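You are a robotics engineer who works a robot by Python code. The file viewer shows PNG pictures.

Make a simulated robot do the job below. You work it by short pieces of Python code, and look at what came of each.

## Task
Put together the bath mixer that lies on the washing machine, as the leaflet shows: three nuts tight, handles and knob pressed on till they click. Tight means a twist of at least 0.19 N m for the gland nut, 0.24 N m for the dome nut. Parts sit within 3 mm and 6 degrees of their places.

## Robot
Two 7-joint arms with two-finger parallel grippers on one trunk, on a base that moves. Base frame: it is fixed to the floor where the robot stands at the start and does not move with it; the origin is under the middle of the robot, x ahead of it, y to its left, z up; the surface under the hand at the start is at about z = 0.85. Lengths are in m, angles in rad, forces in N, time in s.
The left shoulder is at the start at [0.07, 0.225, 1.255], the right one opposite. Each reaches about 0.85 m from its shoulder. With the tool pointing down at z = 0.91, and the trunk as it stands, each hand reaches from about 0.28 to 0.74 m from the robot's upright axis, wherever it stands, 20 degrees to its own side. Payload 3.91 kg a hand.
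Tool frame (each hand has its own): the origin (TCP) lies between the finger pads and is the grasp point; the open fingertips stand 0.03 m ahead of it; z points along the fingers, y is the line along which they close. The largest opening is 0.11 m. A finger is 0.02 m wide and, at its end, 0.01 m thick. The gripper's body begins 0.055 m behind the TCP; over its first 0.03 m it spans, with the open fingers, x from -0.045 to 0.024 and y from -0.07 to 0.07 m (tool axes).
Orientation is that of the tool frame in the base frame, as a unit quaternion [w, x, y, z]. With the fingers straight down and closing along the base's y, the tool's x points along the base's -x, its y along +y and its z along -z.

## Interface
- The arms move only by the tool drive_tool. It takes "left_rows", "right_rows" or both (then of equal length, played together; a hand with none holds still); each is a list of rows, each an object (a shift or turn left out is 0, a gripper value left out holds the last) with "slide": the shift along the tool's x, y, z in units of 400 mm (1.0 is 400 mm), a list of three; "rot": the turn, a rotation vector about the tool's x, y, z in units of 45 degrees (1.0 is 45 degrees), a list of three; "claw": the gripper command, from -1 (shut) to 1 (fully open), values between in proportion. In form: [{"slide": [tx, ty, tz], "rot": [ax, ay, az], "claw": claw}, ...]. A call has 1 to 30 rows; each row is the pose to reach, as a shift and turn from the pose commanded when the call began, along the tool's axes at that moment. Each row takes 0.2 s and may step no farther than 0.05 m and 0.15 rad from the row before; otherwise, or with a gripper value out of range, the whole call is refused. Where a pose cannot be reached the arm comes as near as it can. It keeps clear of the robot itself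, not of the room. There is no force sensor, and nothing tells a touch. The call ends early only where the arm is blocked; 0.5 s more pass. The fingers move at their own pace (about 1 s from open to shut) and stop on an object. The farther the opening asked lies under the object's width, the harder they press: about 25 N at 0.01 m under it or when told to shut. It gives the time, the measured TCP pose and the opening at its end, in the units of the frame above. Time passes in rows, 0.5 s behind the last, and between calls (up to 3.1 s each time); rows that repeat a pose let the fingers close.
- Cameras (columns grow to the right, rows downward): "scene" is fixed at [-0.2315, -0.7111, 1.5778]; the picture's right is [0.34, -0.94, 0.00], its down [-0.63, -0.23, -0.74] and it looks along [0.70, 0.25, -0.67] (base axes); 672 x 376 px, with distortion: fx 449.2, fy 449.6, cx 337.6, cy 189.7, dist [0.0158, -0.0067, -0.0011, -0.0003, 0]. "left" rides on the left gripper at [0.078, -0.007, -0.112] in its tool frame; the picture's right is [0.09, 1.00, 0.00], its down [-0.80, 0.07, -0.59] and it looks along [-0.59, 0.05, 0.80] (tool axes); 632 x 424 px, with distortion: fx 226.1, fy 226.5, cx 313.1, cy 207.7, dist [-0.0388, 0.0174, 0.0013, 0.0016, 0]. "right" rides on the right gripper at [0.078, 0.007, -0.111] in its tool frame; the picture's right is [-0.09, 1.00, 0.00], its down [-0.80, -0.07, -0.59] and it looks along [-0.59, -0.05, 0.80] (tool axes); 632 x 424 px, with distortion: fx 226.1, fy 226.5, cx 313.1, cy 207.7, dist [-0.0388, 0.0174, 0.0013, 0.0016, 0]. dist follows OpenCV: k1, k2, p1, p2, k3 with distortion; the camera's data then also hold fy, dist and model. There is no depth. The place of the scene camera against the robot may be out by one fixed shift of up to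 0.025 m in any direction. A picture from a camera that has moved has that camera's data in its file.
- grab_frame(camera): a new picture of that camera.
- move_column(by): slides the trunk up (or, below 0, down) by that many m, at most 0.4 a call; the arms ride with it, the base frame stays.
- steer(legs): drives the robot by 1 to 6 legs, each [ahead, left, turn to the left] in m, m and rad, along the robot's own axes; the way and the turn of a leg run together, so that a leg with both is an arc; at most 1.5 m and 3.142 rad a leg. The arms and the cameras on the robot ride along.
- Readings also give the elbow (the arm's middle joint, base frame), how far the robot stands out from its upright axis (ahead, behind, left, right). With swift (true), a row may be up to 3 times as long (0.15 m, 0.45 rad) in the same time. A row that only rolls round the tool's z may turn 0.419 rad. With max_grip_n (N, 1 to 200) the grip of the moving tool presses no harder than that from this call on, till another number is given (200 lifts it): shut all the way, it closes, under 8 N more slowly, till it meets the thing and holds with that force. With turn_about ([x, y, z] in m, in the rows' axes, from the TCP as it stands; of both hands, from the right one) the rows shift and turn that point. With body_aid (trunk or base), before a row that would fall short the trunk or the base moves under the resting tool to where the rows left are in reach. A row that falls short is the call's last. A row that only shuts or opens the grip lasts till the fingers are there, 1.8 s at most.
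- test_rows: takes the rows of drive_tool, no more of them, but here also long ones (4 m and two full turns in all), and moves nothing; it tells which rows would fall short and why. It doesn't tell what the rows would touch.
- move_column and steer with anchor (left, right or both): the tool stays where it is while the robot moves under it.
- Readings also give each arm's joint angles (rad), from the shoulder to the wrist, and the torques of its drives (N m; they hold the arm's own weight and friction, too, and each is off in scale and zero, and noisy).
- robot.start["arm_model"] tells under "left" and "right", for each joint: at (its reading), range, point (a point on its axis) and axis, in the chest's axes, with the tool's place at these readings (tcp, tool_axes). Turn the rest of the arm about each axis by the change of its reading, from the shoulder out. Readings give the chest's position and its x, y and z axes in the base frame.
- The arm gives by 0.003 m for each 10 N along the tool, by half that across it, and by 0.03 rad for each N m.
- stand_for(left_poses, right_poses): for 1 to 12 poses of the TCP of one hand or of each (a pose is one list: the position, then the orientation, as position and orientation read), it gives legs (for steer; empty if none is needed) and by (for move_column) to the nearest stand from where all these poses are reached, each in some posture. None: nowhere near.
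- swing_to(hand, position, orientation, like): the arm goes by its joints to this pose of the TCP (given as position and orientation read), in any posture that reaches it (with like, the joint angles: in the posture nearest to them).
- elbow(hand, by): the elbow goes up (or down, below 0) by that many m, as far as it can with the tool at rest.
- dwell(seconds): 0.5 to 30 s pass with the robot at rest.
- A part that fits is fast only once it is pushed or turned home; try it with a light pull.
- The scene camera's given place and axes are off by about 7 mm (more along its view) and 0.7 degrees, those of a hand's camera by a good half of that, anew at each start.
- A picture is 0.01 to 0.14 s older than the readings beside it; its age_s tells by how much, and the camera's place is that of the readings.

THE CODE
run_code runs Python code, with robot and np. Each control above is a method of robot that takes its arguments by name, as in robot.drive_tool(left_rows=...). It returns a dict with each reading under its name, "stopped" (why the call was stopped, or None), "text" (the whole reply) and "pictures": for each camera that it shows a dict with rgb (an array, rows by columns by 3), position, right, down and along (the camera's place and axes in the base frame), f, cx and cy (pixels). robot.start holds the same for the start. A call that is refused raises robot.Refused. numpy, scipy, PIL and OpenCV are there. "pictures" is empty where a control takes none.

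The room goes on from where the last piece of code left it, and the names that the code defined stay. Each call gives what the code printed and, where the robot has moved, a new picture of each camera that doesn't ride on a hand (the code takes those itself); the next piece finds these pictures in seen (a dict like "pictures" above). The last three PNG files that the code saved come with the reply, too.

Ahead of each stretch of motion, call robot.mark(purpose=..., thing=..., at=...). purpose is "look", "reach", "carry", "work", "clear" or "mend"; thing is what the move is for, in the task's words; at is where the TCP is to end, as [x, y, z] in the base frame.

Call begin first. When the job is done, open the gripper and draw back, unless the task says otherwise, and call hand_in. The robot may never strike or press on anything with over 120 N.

Request:
begin()

```text
The code runs in /workdir/runs/start0.
time_s: 0.0
left_position: [0.5116, -0.0218, 1.1971]
left_orientation: [0.0, 0.0, 1.0, 0.001]
left_width: 0.1101
left_joint angles: [2.292, -0.035, -2.005, 1.197, -1.459, 0.827, 2.686]
left_joint torques: [17.97, 2.41, 4.21, -6.6, -0.1, -0.02, 0.0]
left_elbow: [0.3005, 0.1977, 1.4458]
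right_position: [0.2825, -0.4383, 1.1714]
right_orientation: [-0.001, -0.001, 1.0, -0.001]
right_width: 0.1101
right_joint angles: [0.553, 2.299, -0.311, 2.196, -1.463, 0.691, 1.916]
right_joint torques: [2.72, 9.27, 5.8, -4.15, -0.08, 0.03, -0.05]
right_elbow: [-0.0123, -0.4547, 1.4319]
trunk travel left (down, up): [-0.75, 0.19]
robot x, y, heading: [-0.0006, 0.0036, 0.006]
stands out: [0.563, 0.265, 0.284, 0.532]
chest position: [0.0033, -0.0021, 1.2555]
chest axes: [[1.0, 0.0, -0.003], [0.0, 1.0, 0.0021], [0.003, -0.0021, 1.0]]
at 0 s; pictures: scene
```

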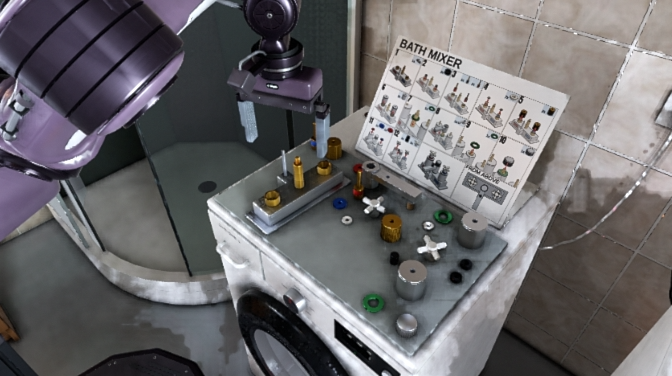

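```python
from PIL import Image
import cv2, json
print(robot.start.keys())
print(robot.start['arm_model'])
print(robot.start['text'])
for c in ['left','right','scene']:
    r=robot.grab_frame(camera=c)
    p=r['pictures'][c]
    print(c,{k:v for k,v in p.items() if k!='rgb'})
    im=Image.fromarray(p['rgb']); im=im.resize((im.width*2,im.height*2),Image.LANCZOS); im.save(c+'.png')
```

```text
dict_keys(['stopped', 'text', 'time_s', 'left_position', 'left_orientation', 'left_width', 'left_joint angles', 'left_joint torques', 'left_elbow', 'right_position', 'right_orientation', 'right_width', 'right_joint angles', 'right_joint torques', 'right_elbow', 'trunk travel left (down, up)', 'robot x, y, heading', 'stands out', 'chest position', 'chest axes', 'pictures', 'arm_model'])
{'left': {'at': [2.29109, -0.03403, -2.00503, 1.1973, -1.45979, 0.82641, 2.68571], 'range': [[-1.15192, 2.96706], [-0.40143, 2.56563], [-2.56563, 2.56563], [0.03491, 2.51327], [-1.46608, 1.46608], [-2.00713, 2.00713], [-3.00197, 3.00197]], 'point': [[0.0662, 0.1576, 0.0001], [0.0662, 0.2276, -0.0001], [0.1336, 0.2246, 0.0595], [0.2961, 0.1996, 0.1917], [0.4538, -0.0386, 0.1866], [0.5036, -0.0144, 0.136], [0.5039, -0.0146, 0.081]], 'axis': [[0.0, -1.0, 0.0021], [-0.6619, 0.0015, 0.7496], [-0.7492, 0.0328, -0.6615], [0.6112, 0.4191, -0.6714], [-0.6044, -0.3006, -0.7378], [-0.4401, 0.8979, -0.0052], [-0.0053, 0.0032, 1.0]], 'slides': [False, False, False, False, False, False, False], 'tcp': [0.5046, -0.015, -0.054], 'tool_axes': [[-1.0, 0.0002, -0.0053], [0.0002, 1.0, -0.0032], [0.0053, -0.0032, -1.0]]}, 'right': {'at': [0.55379, 2.29842, -0.31049, 2.1958, -1.46241, 0.69028, 1.9155], 'range': [[-1.15192, 2.96706], [-0.40143, 2.56563], [-2.56563, 2.56563], [0.03491, 2.51327], [-1.46608, 1.46608], [-2.00713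, 2.00713], [-3.00197, 3.00197]], 'point': [[0.0662, -0.1524, 0.0007], [0.0662, -0.2224, 0.0009], [0.0346, -0.2895, 0.0518], [-0.0207, -0.4501, 0.1769], [0.2578, -0.3871, 0.167], [0.2743, -0.4322, 0.1094], [0.2745, -0.4324, 0.0544]], 'axis': [[0.0, -1.0, 0.0021], [-0.8489, -0.0011, -0.5285], [-0.3515, -0.7456, 0.5662], [-0.1164, 0.6349, 0.7638], [0.2584, -0.7232, 0.6405], [0.9408, 0.3391, 0.0033], [0.0048, -0.0035, -1.0]], 'slides': [False, False, False, False, False, False, False], 'tcp': [0.2752, -0.4329, -0.0806], 'tool_axes': [[-1.0, -0.0011, -0.0048], [-0.0011, 1.0, -0.0035], [0.0048, -0.0035, -1.0]]}}
time_s: 0.0
left_position: [0.5116, -0.0218, 1.1971]
left_orientation: [0.0, 0.0, 1.0, 0.001]
left_width: 0.1101
left_joint angles: [2.292, -0.035, -2.005, 1.197, -1.459, 0.827, 2.686]
left_joint torques: [17.97, 2.41, 4.21, -6.6, -0.1, -0.02, 0.0]
left_elbow: [0.3005, 0.1977, 1.4458]
right_position: [0.2825, -0.4383, 1.1714]
right_orientation: [-0.001, -0.001, 1.0, -0.001]
right_width: 0.1101
right_joint angles: [0.553, 2.299, -0.311, 2.196, -1.463, 0.691, 1.916]
right_joint torques: [2.72, 9.27, 5.8, -4.15, -0.08, 0.03, -0.05]
right_elbow: [-0.0123, -0.4547, 1.4319]
trunk travel left (down, up): [-0.75, 0.19]
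robot x, y, heading: [-0.0006, 0.0036, 0.006]
stands out: [0.563, 0.265, 0.284, 0.532]
chest position: [0.0033, -0.0021, 1.2555]
chest axes: [[1.0, 0.0, -0.003], [0.0, 1.0, 0.0021], [0.003, -0.0021, 1.0]]
left {'position': array([ 0.4334, -0.0264,  1.3083]), 'right': array([-8.760e-02,  9.961e-01,  7.000e-04]), 'down': array([0.801 , 0.0701, 0.5946]), 'along': array([ 0.5923,  0.0526, -0.804 ]), 'f': 226.1, 'cx': 313.1, 'cy': 207.7, 'fy': 226.5, 'dist': array([-0.0388,  0.0174,  0.0013,  0.0016,  0.    ]), 'model': 'radial', 'age_s': 0.075}
right {'position': array([ 0.2046, -0.4309,  1.2815]), 'right': array([ 0.087 ,  0.9962, -0.0011]), 'down': array([ 0.8019, -0.0693,  0.5934]), 'along': array([ 0.5911, -0.0524, -0.8049]), 'f': 226.1, 'cx': 313.1, 'cy': 207.7, 'fy': 226.5, 'dist': array([-0.0388,  0.0174,  0.0013,  0.0016,  0.    ]), 'model': 'radial', 'age_s': 0.077}
scene {'position': array([-0.2315, -0.7111,  1.5778]), 'right': array([ 0.3368, -0.9416,  0.    ]), 'down': array([-0.6316, -0.2259, -0.7416]), 'along': array([ 0.6983,  0.2498, -0.6708]), 'f': 449.2, 'cx': 337.6, 'cy': 189.7, 'fy': 449.6, 'dist': array([ 0.0158, -0.0067, -0.0011, -0.0003,  0.    ]), 'model': 'radial', 'age_s': 0.102}
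at 0 s; pictures: left.png, right.png, scene.png
```

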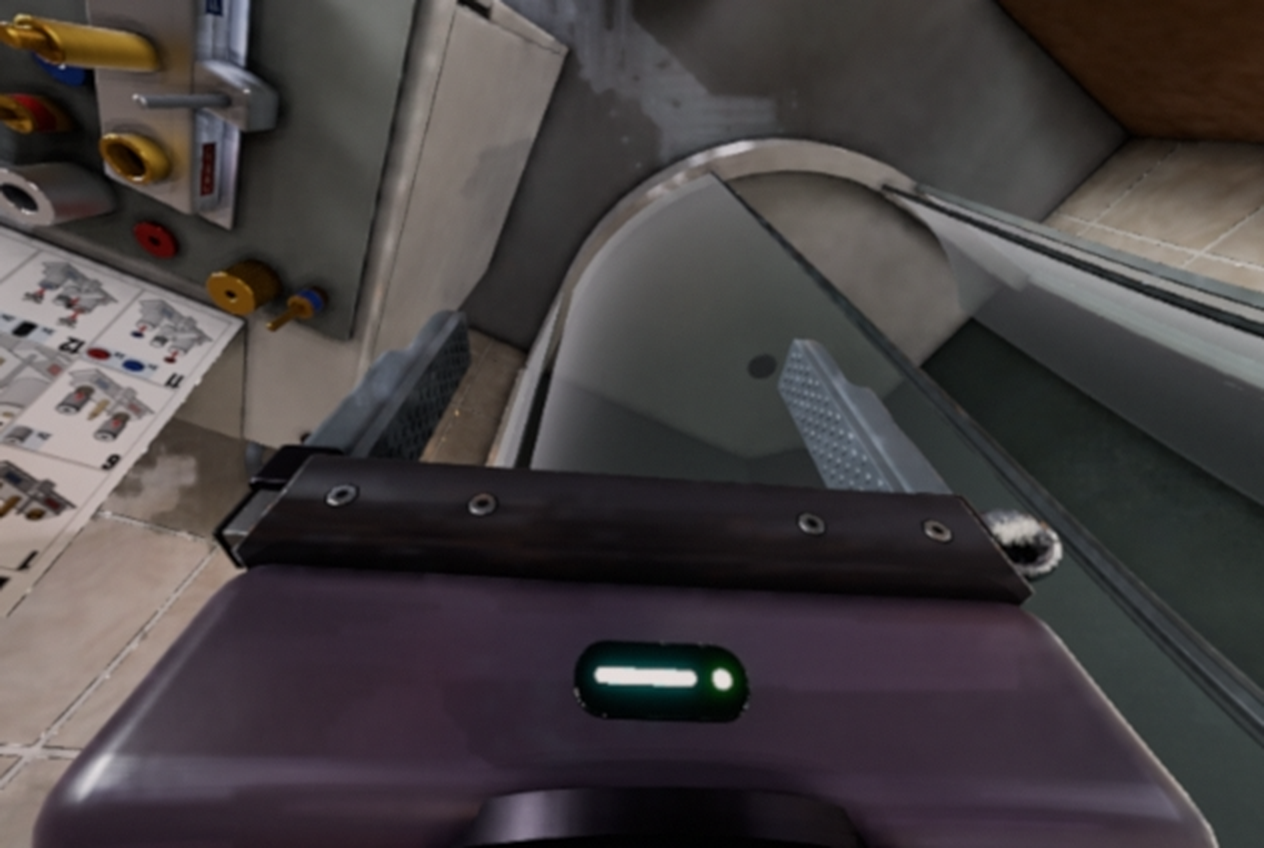

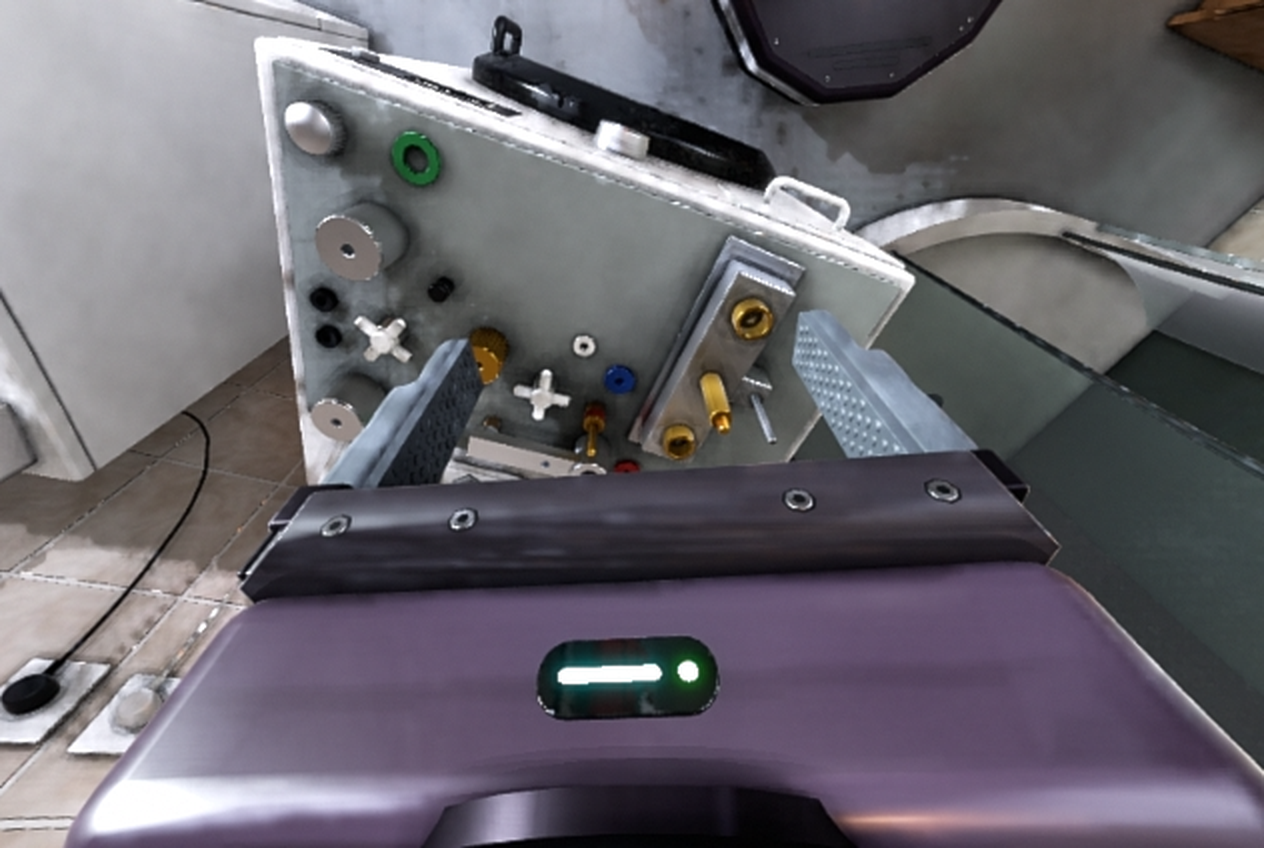

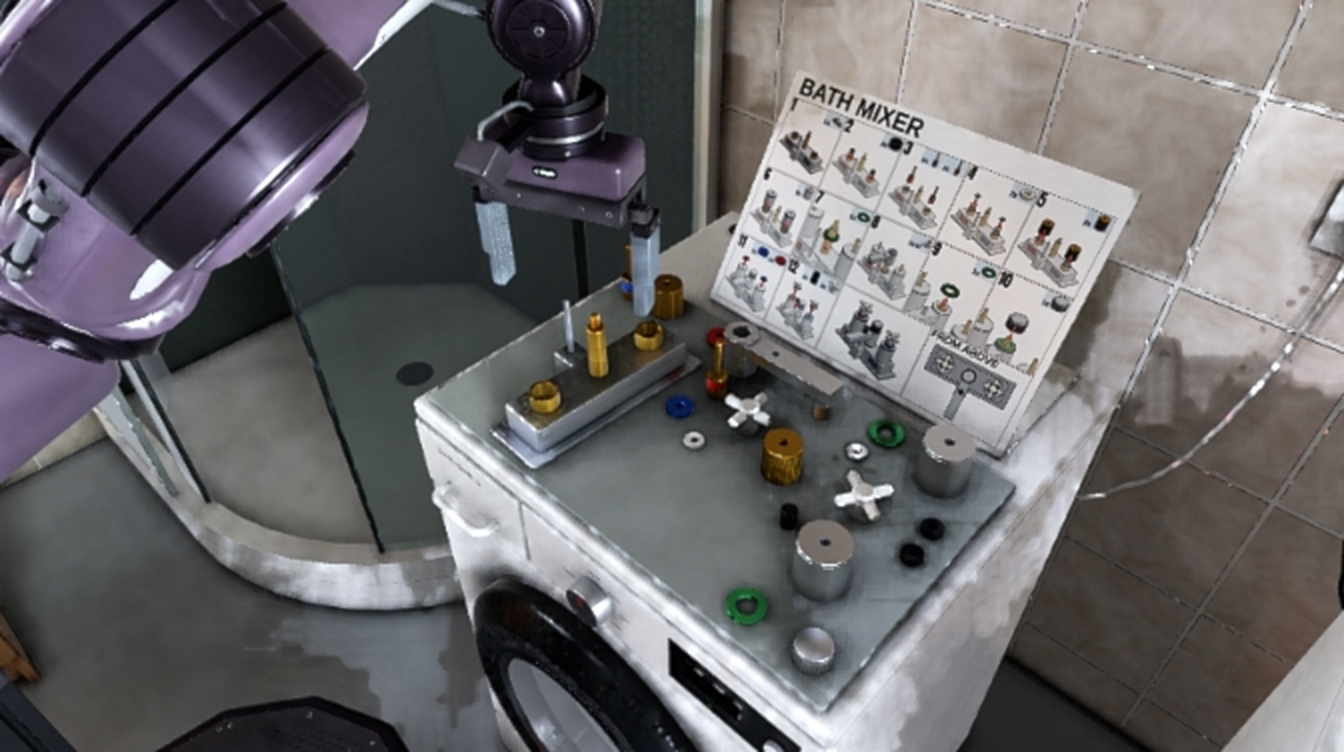

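```python
from scipy.spatial.transform import Rotation as Rot
np.set_printoptions(precision=4,suppress=True,linewidth=160)
def Kof(p): return np.array([[p['f'],0,p['cx']],[0,p.get('fy',p['f']),p['cy']],[0,0,1.]])
def Rof(p): return np.array([p['right'],p['down'],p['along']]).T
def ray(p,u,v):
    x=cv2.undistortPoints(np.array([[[u,v]]],float),Kof(p),np.array(p['dist'],float))[0,0]
    d=Rof(p)@np.array([x[0],x[1],1.]); return np.array(p['position']),d/np.linalg.norm(d)
def onz(p,u,v,z):
    o,d=ray(p,u,v); return o+d*(z-o[2])/d[2]
def proj(p,X):
    X=np.atleast_2d(np.array(X,float)); Xc=(X-np.array(p['position']))@Rof(p)
    uv,_=cv2.projectPoints(Xc,np.zeros(3),np.zeros(3),Kof(p),np.array(p['dist'],float)); return uv[:,0,:]
def tri(*obs):
    A=np.zeros((3,3));b=np.zeros(3);L=[]
    for p,u,v in obs:
        o,d=ray(p,u,v);M=np.eye(3)-np.outer(d,d);A+=M;b+=M@o;L.append((o,M))
    X=np.linalg.solve(A,b); return X,[round(float(np.linalg.norm(M@(X-o))),4) for o,M in L]
def grab(c,n=1):
    ps=[robot.grab_frame(camera=c)['pictures'][c] for i in range(n)]
    p=dict(ps[-1]); p['rgb']=np.mean([q['rgb'].astype(float) for q in ps],0).round().astype(np.uint8); return p
def crop(p,box,s,name,grid=0,rot=False):
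    x0,y0,x1,y1=box
    a=p['rgb'] if isinstance(p,dict) else p
    im=Image.fromarray(a).crop(box).resize((int((x1-x0)*s),int((y1-y0)*s)),Image.BICUBIC)
    if grid:
        from PIL import ImageDraw
        d=ImageDraw.Draw(im)
        for x in range((x0//grid+1)*grid,x1,grid):
            X=(x-x0+.5)*s; d.line([(X,0),(X,8)],fill='yellow'); d.text((X+2,8),str(x),fill='yellow')
            for y in range((y0//grid+1)*grid,y1,grid):
                Y=(y-y0+.5)*s; d.ellipse([X-1,Y-1,X+1,Y+1],fill='cyan')
        for y in range((y0//grid+1)*grid,y1,grid):
            Y=(y-y0+.5)*s; d.line([(0,Y),(8,Y)],fill='yellow'); d.text((10,Y-5),str(y),fill='yellow')
    if rot: im=im.rotate(180)
    im.save(name)
S0=grab('scene',8);L0=grab('left',6);R0=grab('right',6)
crop(S0,(345,25,580,235),6,'a.png')
crop(S0,(200,110,520,370),4.5,'b.png',grid=20)
crop(R0,(110,10,470,250),4,'c.png',grid=20)
```

```text
at 0 s; pictures: a.png, b.png, c.png
```

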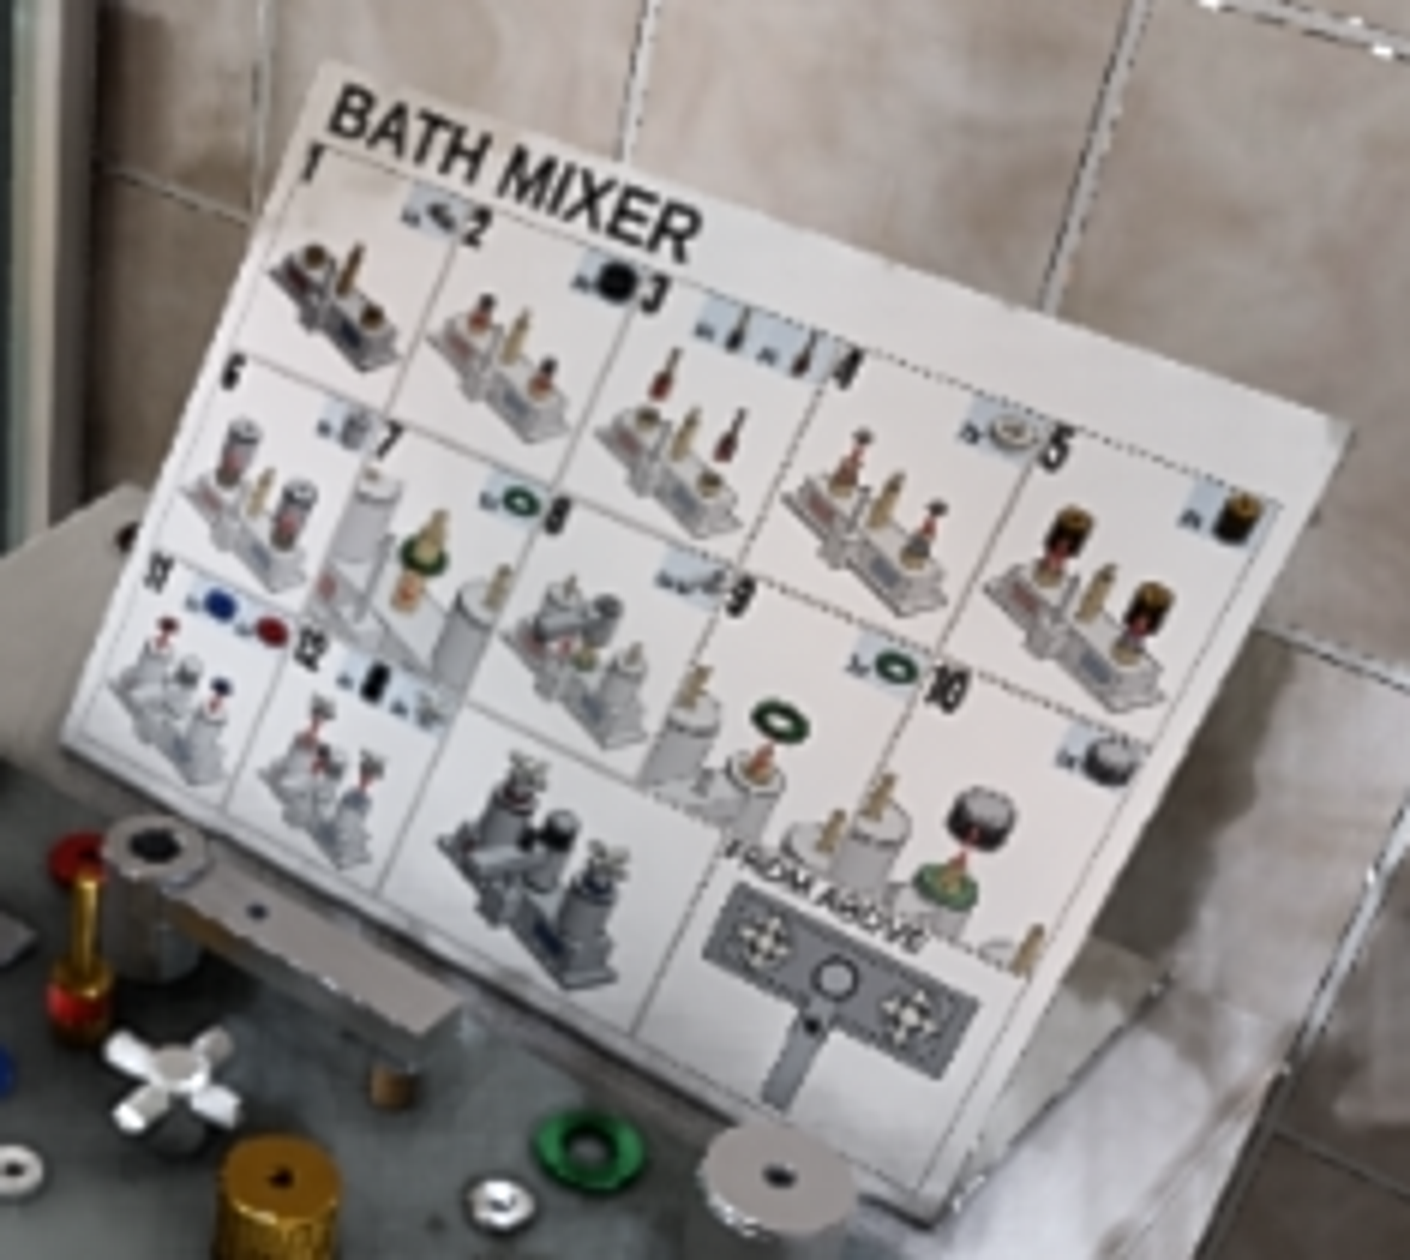

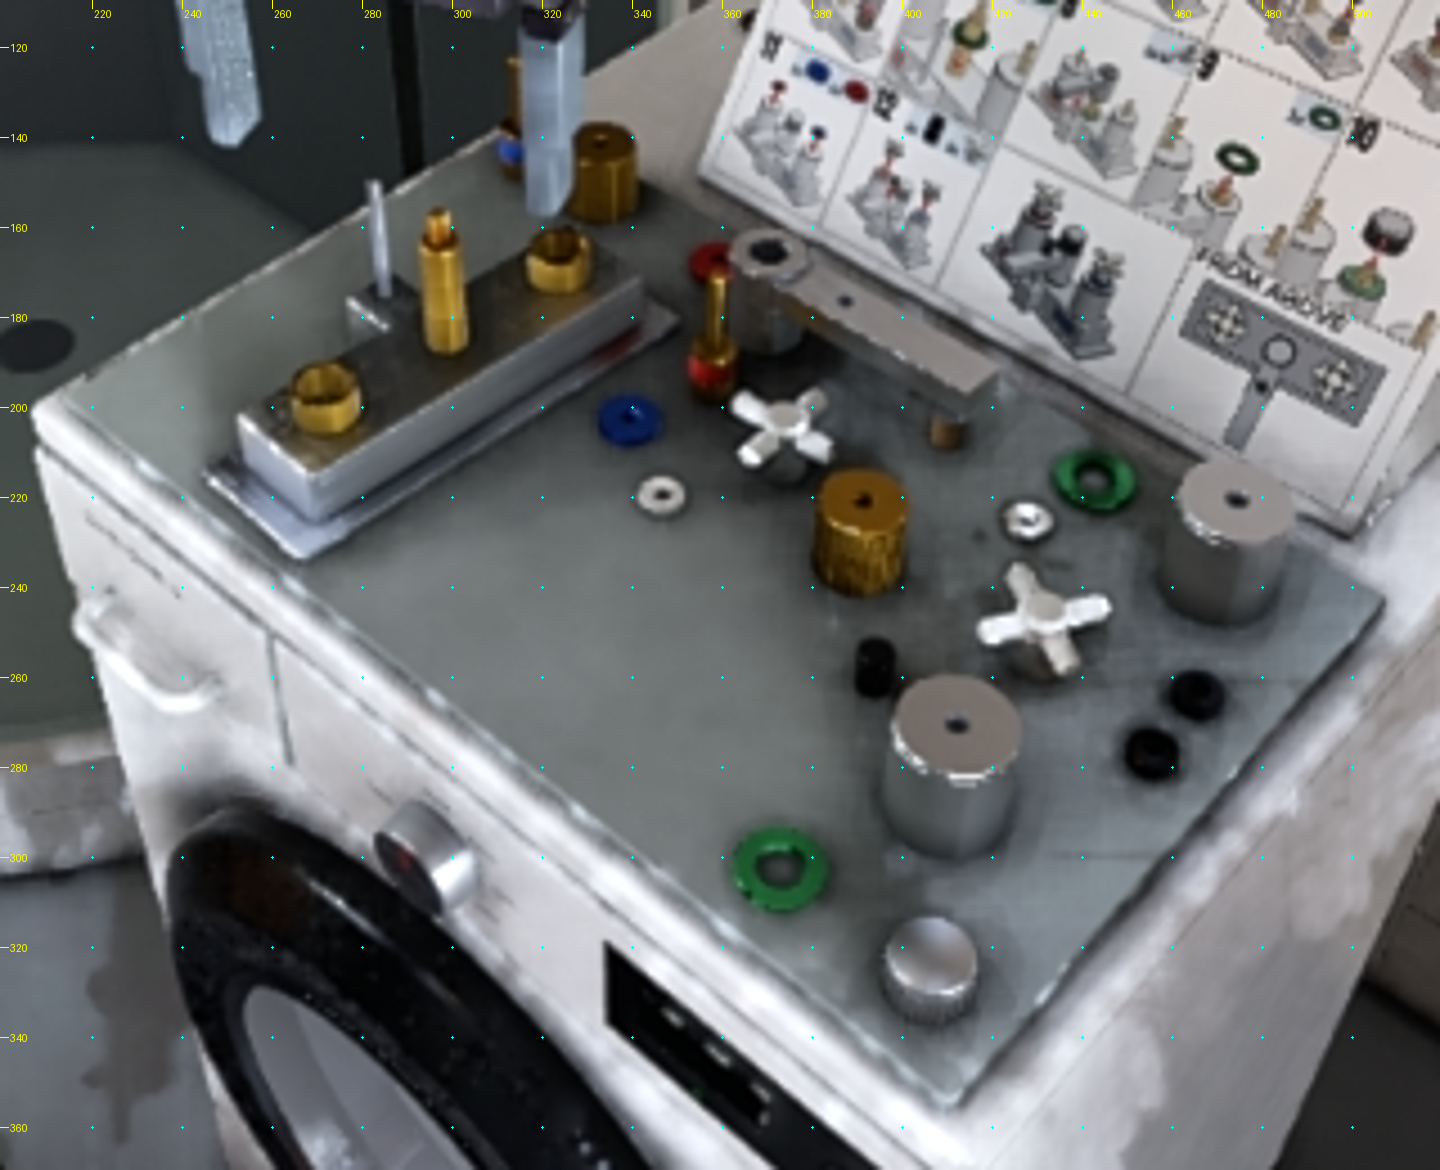

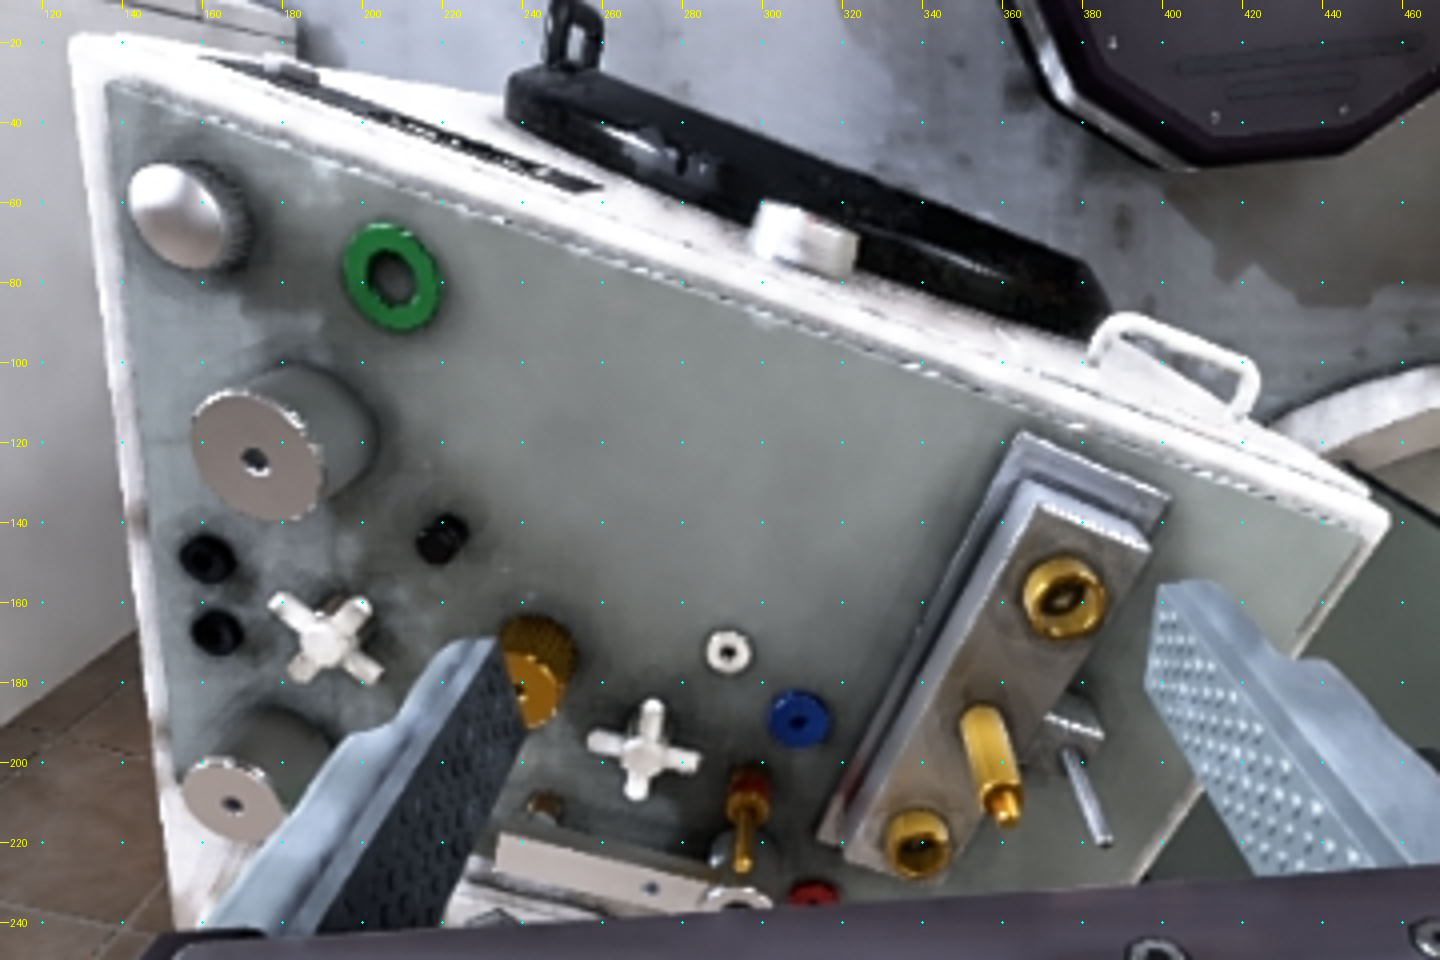

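```python
crop(L0,(0,0,200,320),4.5,'a.png',grid=20)
def sp(x,y): return (200+x/4.5-.5,110+y/4.5-.5)
def rp(x,y): return (110+x/4-.5,10+y/4-.5)
pairs={'greenA':((780,866),(391,276)),'dome':((932,958),(178,215)),'coverA':((957,725),(255,458)),'coverB':((1237,499),(232,804)),
'rubA':((1152,746),(205,560)),'rubB':((1197,688),(215,635)),'crossA':((1045,607),(322,643)),'crossB':((785,415),(644,754)),'washA':((661,494),(728,652)),'blue':((630,417),(798,720)),
'stemRtop':((718,275),(743,864)),'pintop':((374,184),(1105,842)),'posttop':((438,214),(1008,818)),'seatN':((326,383),(1064,603)),'seatF':((560,247),(918,850)),'spouthole':((846,301),(651,887)),'knob':((876,648),(435,546)),'glandA':((863,500),(520,690)),
'matNR':((950,1105),(107,85)),'plateNR':((303,557),(1023,432)),'plateFR':((680,322),(818,838))}
for k,(a,b) in pairs.items():
    print(k,*tri((S0,*sp(*a)),(R0,*rp(*b))))
src=np.float32([[328,62],[1352,430],[925,1225],[62,742]])/6+np.float32([345,25])-.5
H=cv2.getPerspectiveTransform(src,np.float32([[0,0],[1500,0],[1500,1100],[0,1100]]))
Image.fromarray(cv2.warpPerspective(S0['rgb'],H,(1500,1100),flags=cv2.INTER_LANCZOS4)).save('b.png')
```

```text
greenA [ 0.2365 -0.6097  0.867 ] [0.0033, 0.0033]
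dome [ 0.2077 -0.6787  0.88  ] [0.0033, 0.0033]
coverA [ 0.2901 -0.6658  0.9179] [0.0037, 0.0037]
coverB [ 0.4579 -0.7575  0.9164] [0.0037, 0.0037]
rubA [ 0.3462 -0.7441  0.8683] [0.0041, 0.0041]
rubB [ 0.3853 -0.7583  0.8679] [0.0038, 0.0038]
crossA [ 0.383  -0.6867  0.896 ] [0.0045, 0.0045]
crossB [ 0.4601 -0.5442  0.8973] [0.0053, 0.0053]
washA [ 0.4181 -0.4962  0.869 ] [0.0035, 0.0035]
blue [ 0.4609 -0.4646  0.8715] [0.004, 0.004]
stemRtop [ 0.5044 -0.4954  0.9372] [0.0048, 0.0048]
pintop [ 0.4654 -0.3305  0.9814] [0.004, 0.004]
posttop [ 0.4418 -0.3749  0.9912] [0.0046, 0.0046]
seatN [ 0.3712 -0.3459  0.9384] [0.0034, 0.0034]
seatF [ 0.5148 -0.4067  0.9232] [0.0053, 0.0053]
spouthole [ 0.5407 -0.5537  0.9084] [0.0042, 0.0042]
knob [ 0.3442 -0.6206  0.8861] [0.0043, 0.0043]
glandA [ 0.4138 -0.5954  0.9021] [0.0045, 0.0045]
matNR [ 0.1652 -0.6987  0.8556] [0.0026, 0.0026]
plateNR [ 0.3183 -0.3533  0.8767] [0.003, 0.003]
plateFR [ 0.5544 -0.4611  0.8571] [0.0036, 0.0036]
at 0 s; pictures: a.png, b.png
```

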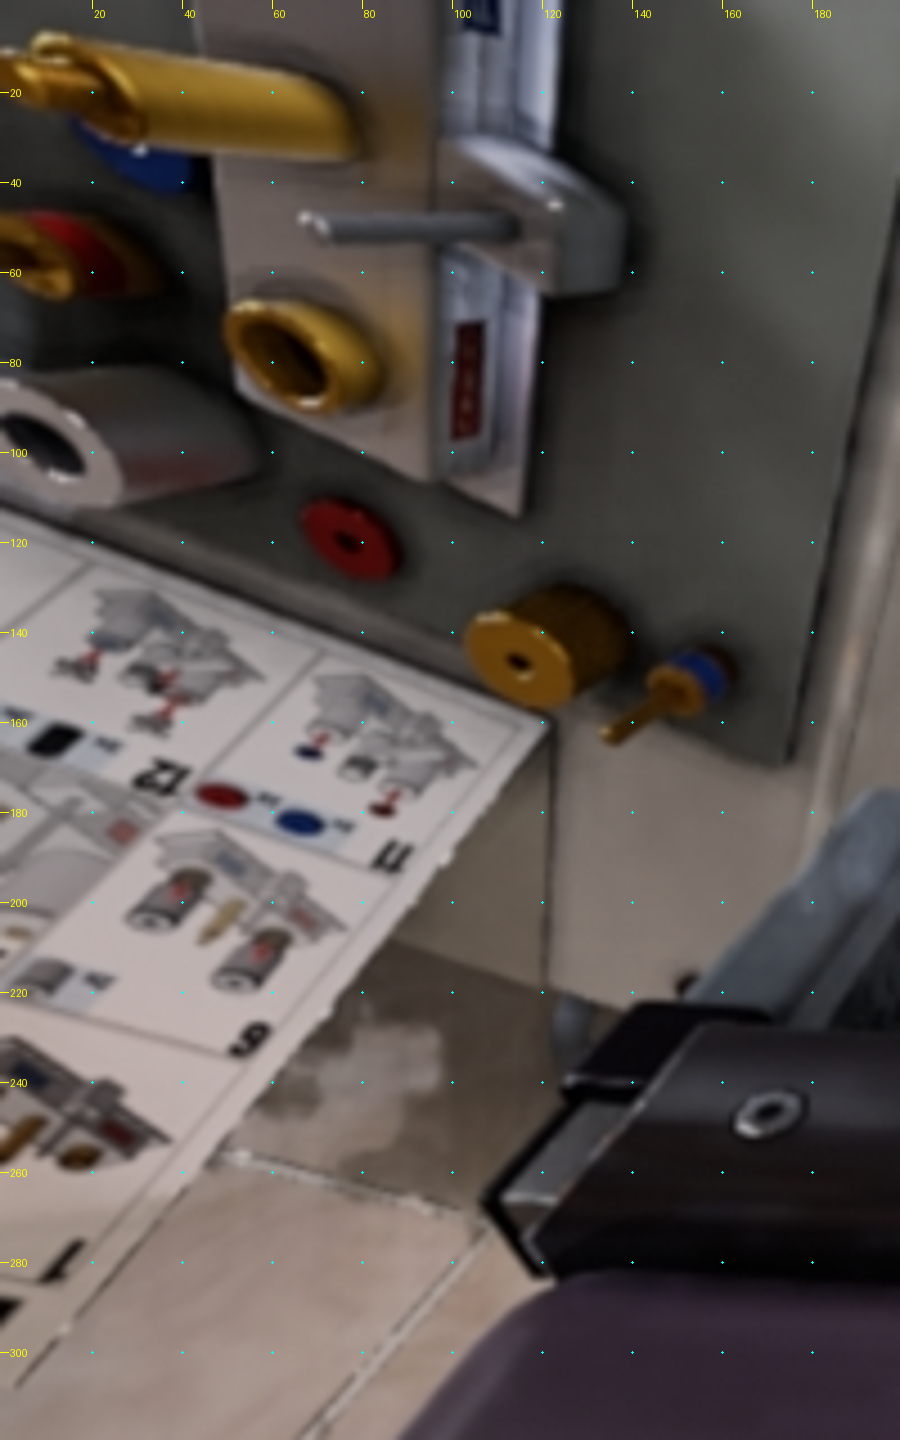

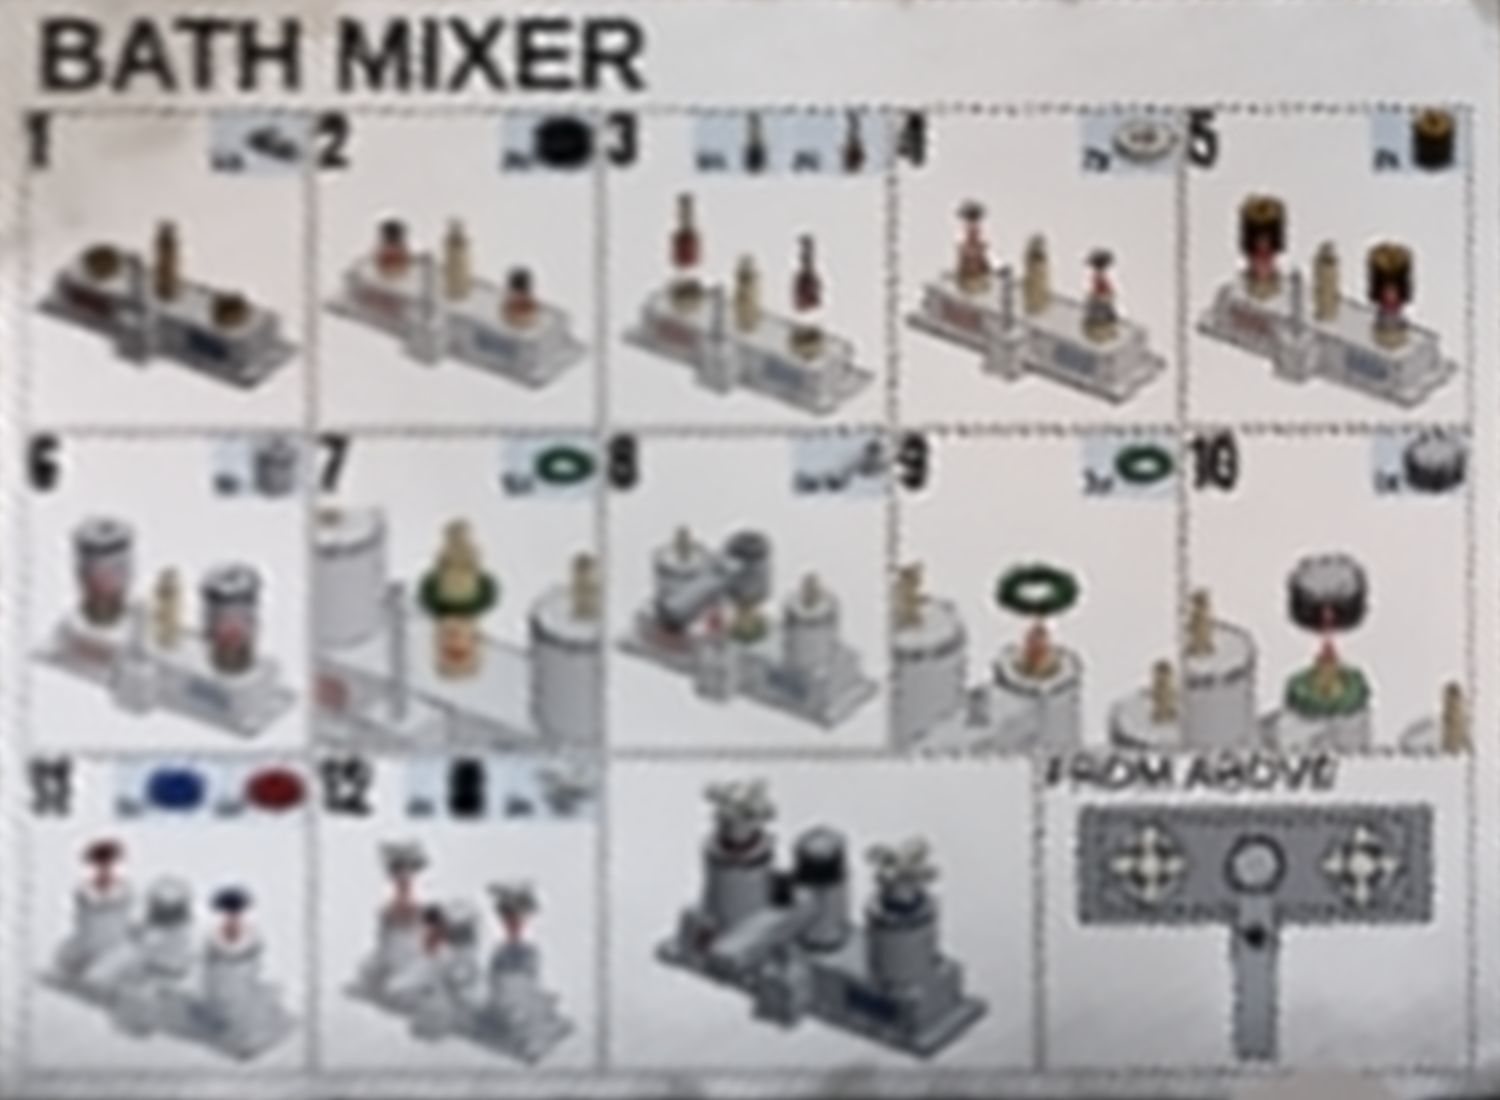

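```python
def Rdown(psi,tilt=0):
    return Rot.from_euler('z',psi,degrees=True).as_matrix()@Rot.from_euler('y',-tilt,degrees=True).as_matrix()@np.diag([-1.,1,-1])
def q_of(R):
    q=Rot.from_matrix(R).as_quat(); return [q[3],q[0],q[1],q[2]]
def R_of(q): return Rot.from_quat([q[1],q[2],q[3],q[0]]).as_matrix()
def pose(p,psi): return list(map(float,p))+list(map(float,q_of(Rdown(psi))))
def lp(x,y): return (x/4.5-.5,y/4.5-.5)
for k,(uv,z) in {'red':((349,540),.862),'glandB':((519,661),.9),'stemBtop':((610,737),.935),'pintop':((312,222),.981),'seatF':((283,355),.925),'hub':((42,443),.915),'matFL':((790,765),.857)}.items():
    print(k,onz(L0,*lp(*uv),z))
print('shower',[onz(L0,u/2,v/2,0.1) for u,v in [(530,400),(560,290),(610,220),(700,160),(790,140),(900,180)]])
print('leaflet bottom',onz(S0,355,148,.855),onz(S0,499,229,.855))
print('leaflet 1',tri((S0,345+313/6,25+165/6),(L0,*lp(65,1265))),'11',tri((S0,345+157/6,25+573/6),(L0,*lp(392,858))))
P=[pose([.346,-.744,.885],-40),pose([.458,-.7575,.92],-40),pose([.208,-.679,.89],-40),pose([.6,-.33,.89],-23),pose([.515,-.407,1.08],-23),pose([.371,-.346,1.08],-23),pose([.371,-.346,.93],-23),pose([.54,-.55,.9],-23),pose([.49,-.68,.885],-23),pose([.458,-.7575,1.05],-40)]
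print(robot.stand_for(right_poses=P)['text'])
for p in P: print(p[:3],robot.stand_for(right_poses=[p])['text'].replace('\n',' | ')[:200])
```

```text
red [ 0.5895 -0.4733  0.862 ]
glandB [ 0.6219 -0.3898  0.9   ]
stemBtop [ 0.636  -0.3351  0.935 ]
pintop [ 0.4637 -0.3184  0.981 ]
seatF [ 0.5074 -0.3989  0.925 ]
hub [ 0.5471 -0.5064  0.915 ]
matFL [ 0.6868 -0.3141  0.857 ]
shower [array([ 1.2888, -0.2643,  0.1   ]), array([ 0.9098, -0.168 ,  0.1   ]), array([ 0.7142, -0.0425,  0.1   ]), array([0.5604, 0.1602, 0.1   ]), array([0.5002, 0.3604, 0.1   ]), array([0.5567, 0.6522, 0.1   ])]
leaflet bottom [ 0.6928 -0.4298  0.855 ] [ 0.5191 -0.817   0.855 ]
leaflet 1 (array([ 0.796 , -0.4972,  1.0842]), [0.0041, 0.0041]) 11 (array([ 0.711 , -0.4629,  0.9327]), [0.0049, 0.0049])
legs: [[0.0, -0.15, 0.0], [0.0, 0.0, 0.262]]
by: 0.0
[0.346, -0.744, 0.885] legs: [[0.075, -0.075, 0.0]] | by: 0.0
[0.458, -0.7575, 0.92] legs: [[0.0, -0.15, 0.0], [0.0, 0.0, 0.262]] | by: -0.1
[0.208, -0.679, 0.89] legs: [] | by: 0.0
[0.6, -0.33, 0.89] legs: [[0.075, 0.0, 0.0]] | by: 0.0
[0.515, -0.407, 1.08] legs: [] | by: 0.0
[0.371, -0.346, 1.08] legs: [] | by: 0.0
[0.371, -0.346, 0.93] legs: [] | by: 0.0
[0.54, -0.55, 0.9] legs: [[0.075, -0.075, 0.0]] | by: 0.0
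[0.49, -0.68, 0.885] legs: [[0.075, -0.075, 0.0]] | by: -0.1
[0.458, -0.7575, 1.05] legs: [[0.0, -0.15, 0.0], [0.0, 0.0, 0.262]] | by: 0.0
at 0 s; pictures: scene
```

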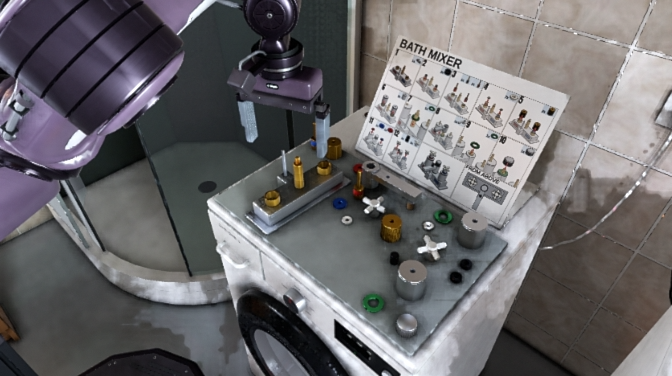

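```python
n_=np.array([np.cos(np.radians(-22)),np.sin(np.radians(-22)),0]);t_=np.array([n_[1],-n_[0],0])
for nm,uv,zs in [('edge1',(128,19),[.85]),('edge2',(456,139),[.85]),('door',(310,52),[.45,.55,.65]),('handle',(252,3),[.45,.5]),('base',(410,52),[.05,.2,.3])]:
    for z in zs:
        X=onz(R0,*uv,z);print(nm,X,round(X@n_,3),round(X@t_,3))
P=[[.346,-.744,.885],[.458,-.7575,.92],[.208,-.679,.89],[.645,-.335,.89],[.645,-.335,1.05],[.515,-.407,1.1],[.371,-.346,1.1],[.371,-.346,.93],[.59,-.475,.885],[.5,-.69,.885],[.458,-.7575,1.05]]
for (bx,by,bh,dz) in [(-.02,-.12,0,0),(-.02,-.12,0,-.08),(-.02,-.12,10,-.05),(-.01,-.10,10,-.08)]:
    Rb=Rot.from_euler('z',bh,degrees=True).as_matrix()
    PP=[pose(Rb.T@(np.array(p)-[bx,by,dz]),-30-bh) for p in P]
    print(bx,by,bh,dz,robot.stand_for(right_poses=PP)['text'].replace('\n',' | '))
```

```text
edge1 [ 0.1491 -0.7044  0.85  ] 0.402 0.597
edge2 [ 0.379  -0.1661  0.85  ] 0.414 0.012
door [ 0.2242 -0.4436  0.45  ] 0.374 0.327
door [ 0.2218 -0.442   0.55  ] 0.371 0.327
door [ 0.2195 -0.4405  0.65  ] 0.368 0.326
handle [ 0.096  -0.5939  0.45  ] 0.311 0.515
handle [ 0.1025 -0.5841  0.5   ] 0.314 0.503
base [0.2716 0.0028 0.05  ] 0.251 -0.104
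base [ 0.2635 -0.05    0.2   ] 0.263 -0.052
base [ 0.258  -0.0852  0.3   ] 0.271 -0.018
-0.02 -0.12 0 0 legs: [[0.0, -0.15, 0.0], [0.0, 0.0, 0.524]] | by: 0.1
-0.02 -0.12 0 -0.08 legs: [[-0.075, -0.15, 0.0], [0.0, 0.0, 1.047]] | by: 0.0
-0.02 -0.12 10 -0.05 legs: [[-0.075, -0.15, 0.0], [0.0, 0.0, 0.524]] | by: 0.1
-0.01 -0.1 10 -0.08 legs: [[0.075, 0.0, 0.0], [0.0, 0.0, -0.262]] | by: -0.1
at 0 s; pictures: scene
```

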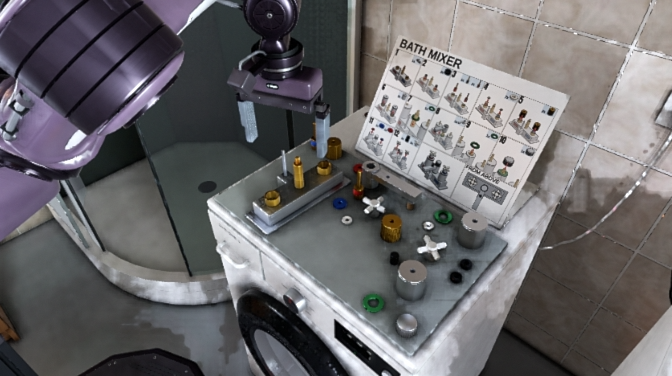

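```python
from scipy.optimize import least_squares
AM=robot.start['arm_model']
def fk(h,q,full=False):
    m=AM[h];R=np.eye(3);t=np.zeros(3);pts=[]
    for i in range(7):
        a=np.array(m['axis'][i]);a=a/np.linalg.norm(a);p=np.array(m['point'][i])
        pts.append(R@p+t)
        Ri=Rot.from_rotvec(a*(q[i]-m['at'][i])).as_matrix()
        t=t+R@(p-Ri@p);R=R@Ri
    T=R@np.array(m['tcp'])+t;A=R@np.array(m['tool_axes']).T
    return (T,A,np.array(pts)) if full else (T,A)
def ik(h,p,R,q0,m=0.0,w=1e-3):
    rg=np.array(AM[h]['range']);lo=rg[:,0]+m;hi=rg[:,1]-m
    def f(q):
        T,A=fk(h,q);return np.r_[T-p,0.3*Rot.from_matrix(R@A.T).as_rotvec(),w*(q-q0)]
    s=least_squares(f,np.clip(q0,lo+1e-4,hi-1e-4),bounds=(lo,hi),max_nfev=60);return s.x,np.linalg.norm(s.fun[:6])
q0=np.array(robot.start['right_joint angles'])
for dz in [0,-.08,-.16]:
  for z in [.885,1.08]:
    out=[]
    for ang in [0,-25,-50,-70]:
        q=q0.copy();ok=[]
        for r in np.arange(.24,.7,.02):
            p=np.array([.066+r*np.cos(np.radians(ang)),-.2224+r*np.sin(np.radians(ang)),z-1.2555-dz])
            q,e=ik('right',p,Rdown(-30),q)
            if e<.001: ok.append(r)
        out.append((ang,round(min(ok),2),round(max(ok),2)) if ok else None)
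    print(dz,z,out)
```

```text
0 0.885 [(0, np.float64(0.36), np.float64(0.6)), (-25, np.float64(0.24), np.float64(0.62)), (-50, np.float64(0.24), np.float64(0.62)), (-70, np.float64(0.24), np.float64(0.62))]
0 1.08 [(0, np.float64(0.44), np.float64(0.48)), (-25, np.float64(0.24), np.float64(0.58)), (-50, np.float64(0.24), np.float64(0.64)), (-70, np.float64(0.24), np.float64(0.66))]
-0.08 0.885 [(0, np.float64(0.42), np.float64(0.6)), (-25, np.float64(0.24), np.float64(0.56)), (-50, np.float64(0.24), np.float64(0.6)), (-70, np.float64(0.24), np.float64(0.62))]
-0.08 1.08 [(0, np.float64(0.42), np.float64(0.44)), (-25, np.float64(0.24), np.float64(0.54)), (-50, np.float64(0.24), np.float64(0.64)), (-70, np.float64(0.3), np.float64(0.64))]
-0.16 0.885 [(0, np.float64(0.44), np.float64(0.48)), (-25, np.float64(0.24), np.float64(0.58)), (-50, np.float64(0.24), np.float64(0.64)), (-70, np.float64(0.24), np.float64(0.64))]
-0.16 1.08 [(0, np.float64(0.36), np.float64(0.38)), (-25, np.float64(0.24), np.float64(0.46)), (-50, np.float64(0.28), np.float64(0.62)), (-70, np.float64(0.4), np.float64(0.62))]
at 0 s; pictures: none, as the robot has not moved
```

```python
def rows_for(p0,R0_,poses,claws=None):
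    rows=[]
    for i,(p,R) in enumerate(poses):
        r={'slide':list(map(float,R0_.T@(np.array(p)-p0)/.4)),'rot':list(map(float,Rot.from_matrix(R0_.T@R).as_rotvec()/(np.pi/4)))}
        if claws is not None and claws[i] is not None: r['claw']=float(claws[i])
        rows.append(r)
    return rows
pr=np.array(robot.start['right_position']);Rr=R_of(robot.start['right_orientation'])
def tour(bx,by,bh,dz,pts):
    Rb=Rot.from_euler('z',bh,degrees=True).as_matrix()
    ps=[(Rb.T@(np.array(p[:3])-[bx,by,dz]),Rdown(p[3]-bh)) for p in pts]
    r=robot.test_rows(right_rows=rows_for(pr,Rr,ps));return r['text']
T1=[[.458,-.7575,1.03,-40],[.458,-.7575,.9,-40],[.458,-.7575,1.05,-40],[.371,-.346,1.1,-23],[.371,-.346,.93,-23],[.371,-.346,1.1,-23],[.645,-.335,1.05,-23],[.645,-.335,.89,-23],[.645,-.335,1.05,-23],[.515,-.407,1.1,-23],[.515,-.407,.94,-23],[.515,-.407,1.1,-23],[.208,-.679,1.05,-40],[.208,-.679,.89,-40]]
for st in [(-.02,-.12,0,0),(-.02,-.12,0,.1),(-.04,-.14,15,0),(-.04,-.14,15,.1),(-.05,-.17,30,0),(-.05,-.17,30,.1)]:
    print(st,tour(*st,T1),'\n')
```

```text
(-0.02, -0.12, 0, 0) right hand would fall short: row 2, 4, 5, 6, 7, 8, 9, 10 (row 2: joint 1 at its end (1 is at the shoulder); short by 0.01 m and 0.0 rad; another posture of the arm reaches the last pose; with body_aid the robot looks for a place from which the rows are in reach) 

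(-0.02, -0.12, 0, 0.1) right hand would fall short: row 2, 3, 4, 5, 6, 7, 8, 9, 10, 11, 12 (row 2: joint 1 at its end (1 is at the shoulder); short by 0.109 m and 0.0 rad; another posture of the arm reaches the last pose; with body_aid the robot looks for a place from which the rows are in reach) 

(-0.04, -0.14, 15, 0) right hand would fall short: row 4, 5, 6, 7, 8, 9 (row 4: joint 5, 7 at its end (1 is at the shoulder); short by 0.053 m and 0.035 rad; another posture of the arm reaches the last pose; with body_aid the robot looks for a place from which the rows are in reach) 

(-0.04, -0.14, 15, 0.1) right hand would fall short: row 4, 5, 6, 7, 8, 9 (row 4: joint 5, 7 at its end (1 is at the shoulder); short by 0.045 m and 0.035 rad; another posture of the arm reaches the last pose; with body_aid the robot looks for a place from which the rows are in reach) 

(-0.05, -0.17, 30, 0) right hand would fall short: row 4, 5, 6, 7, 13, 14 (row 4: joint 5, 7 at its end (1 is at the shoulder); short by 0.054 m and 0.035 rad; another posture of the arm reaches the last pose; with body_aid the robot looks for a place from which the rows are in reach) 

(-0.05, -0.17, 30, 0.1) right hand would fall short: row 4, 5, 6, 7, 8, 9 (row 4: joint 5, 7 at its end (1 is at the shoulder); short by 0.046 m and 0.035 rad; another posture of the arm reaches the last pose; with body_aid the robot looks for a place from which the rows are in reach)
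at 0 s; pictures: scene
```

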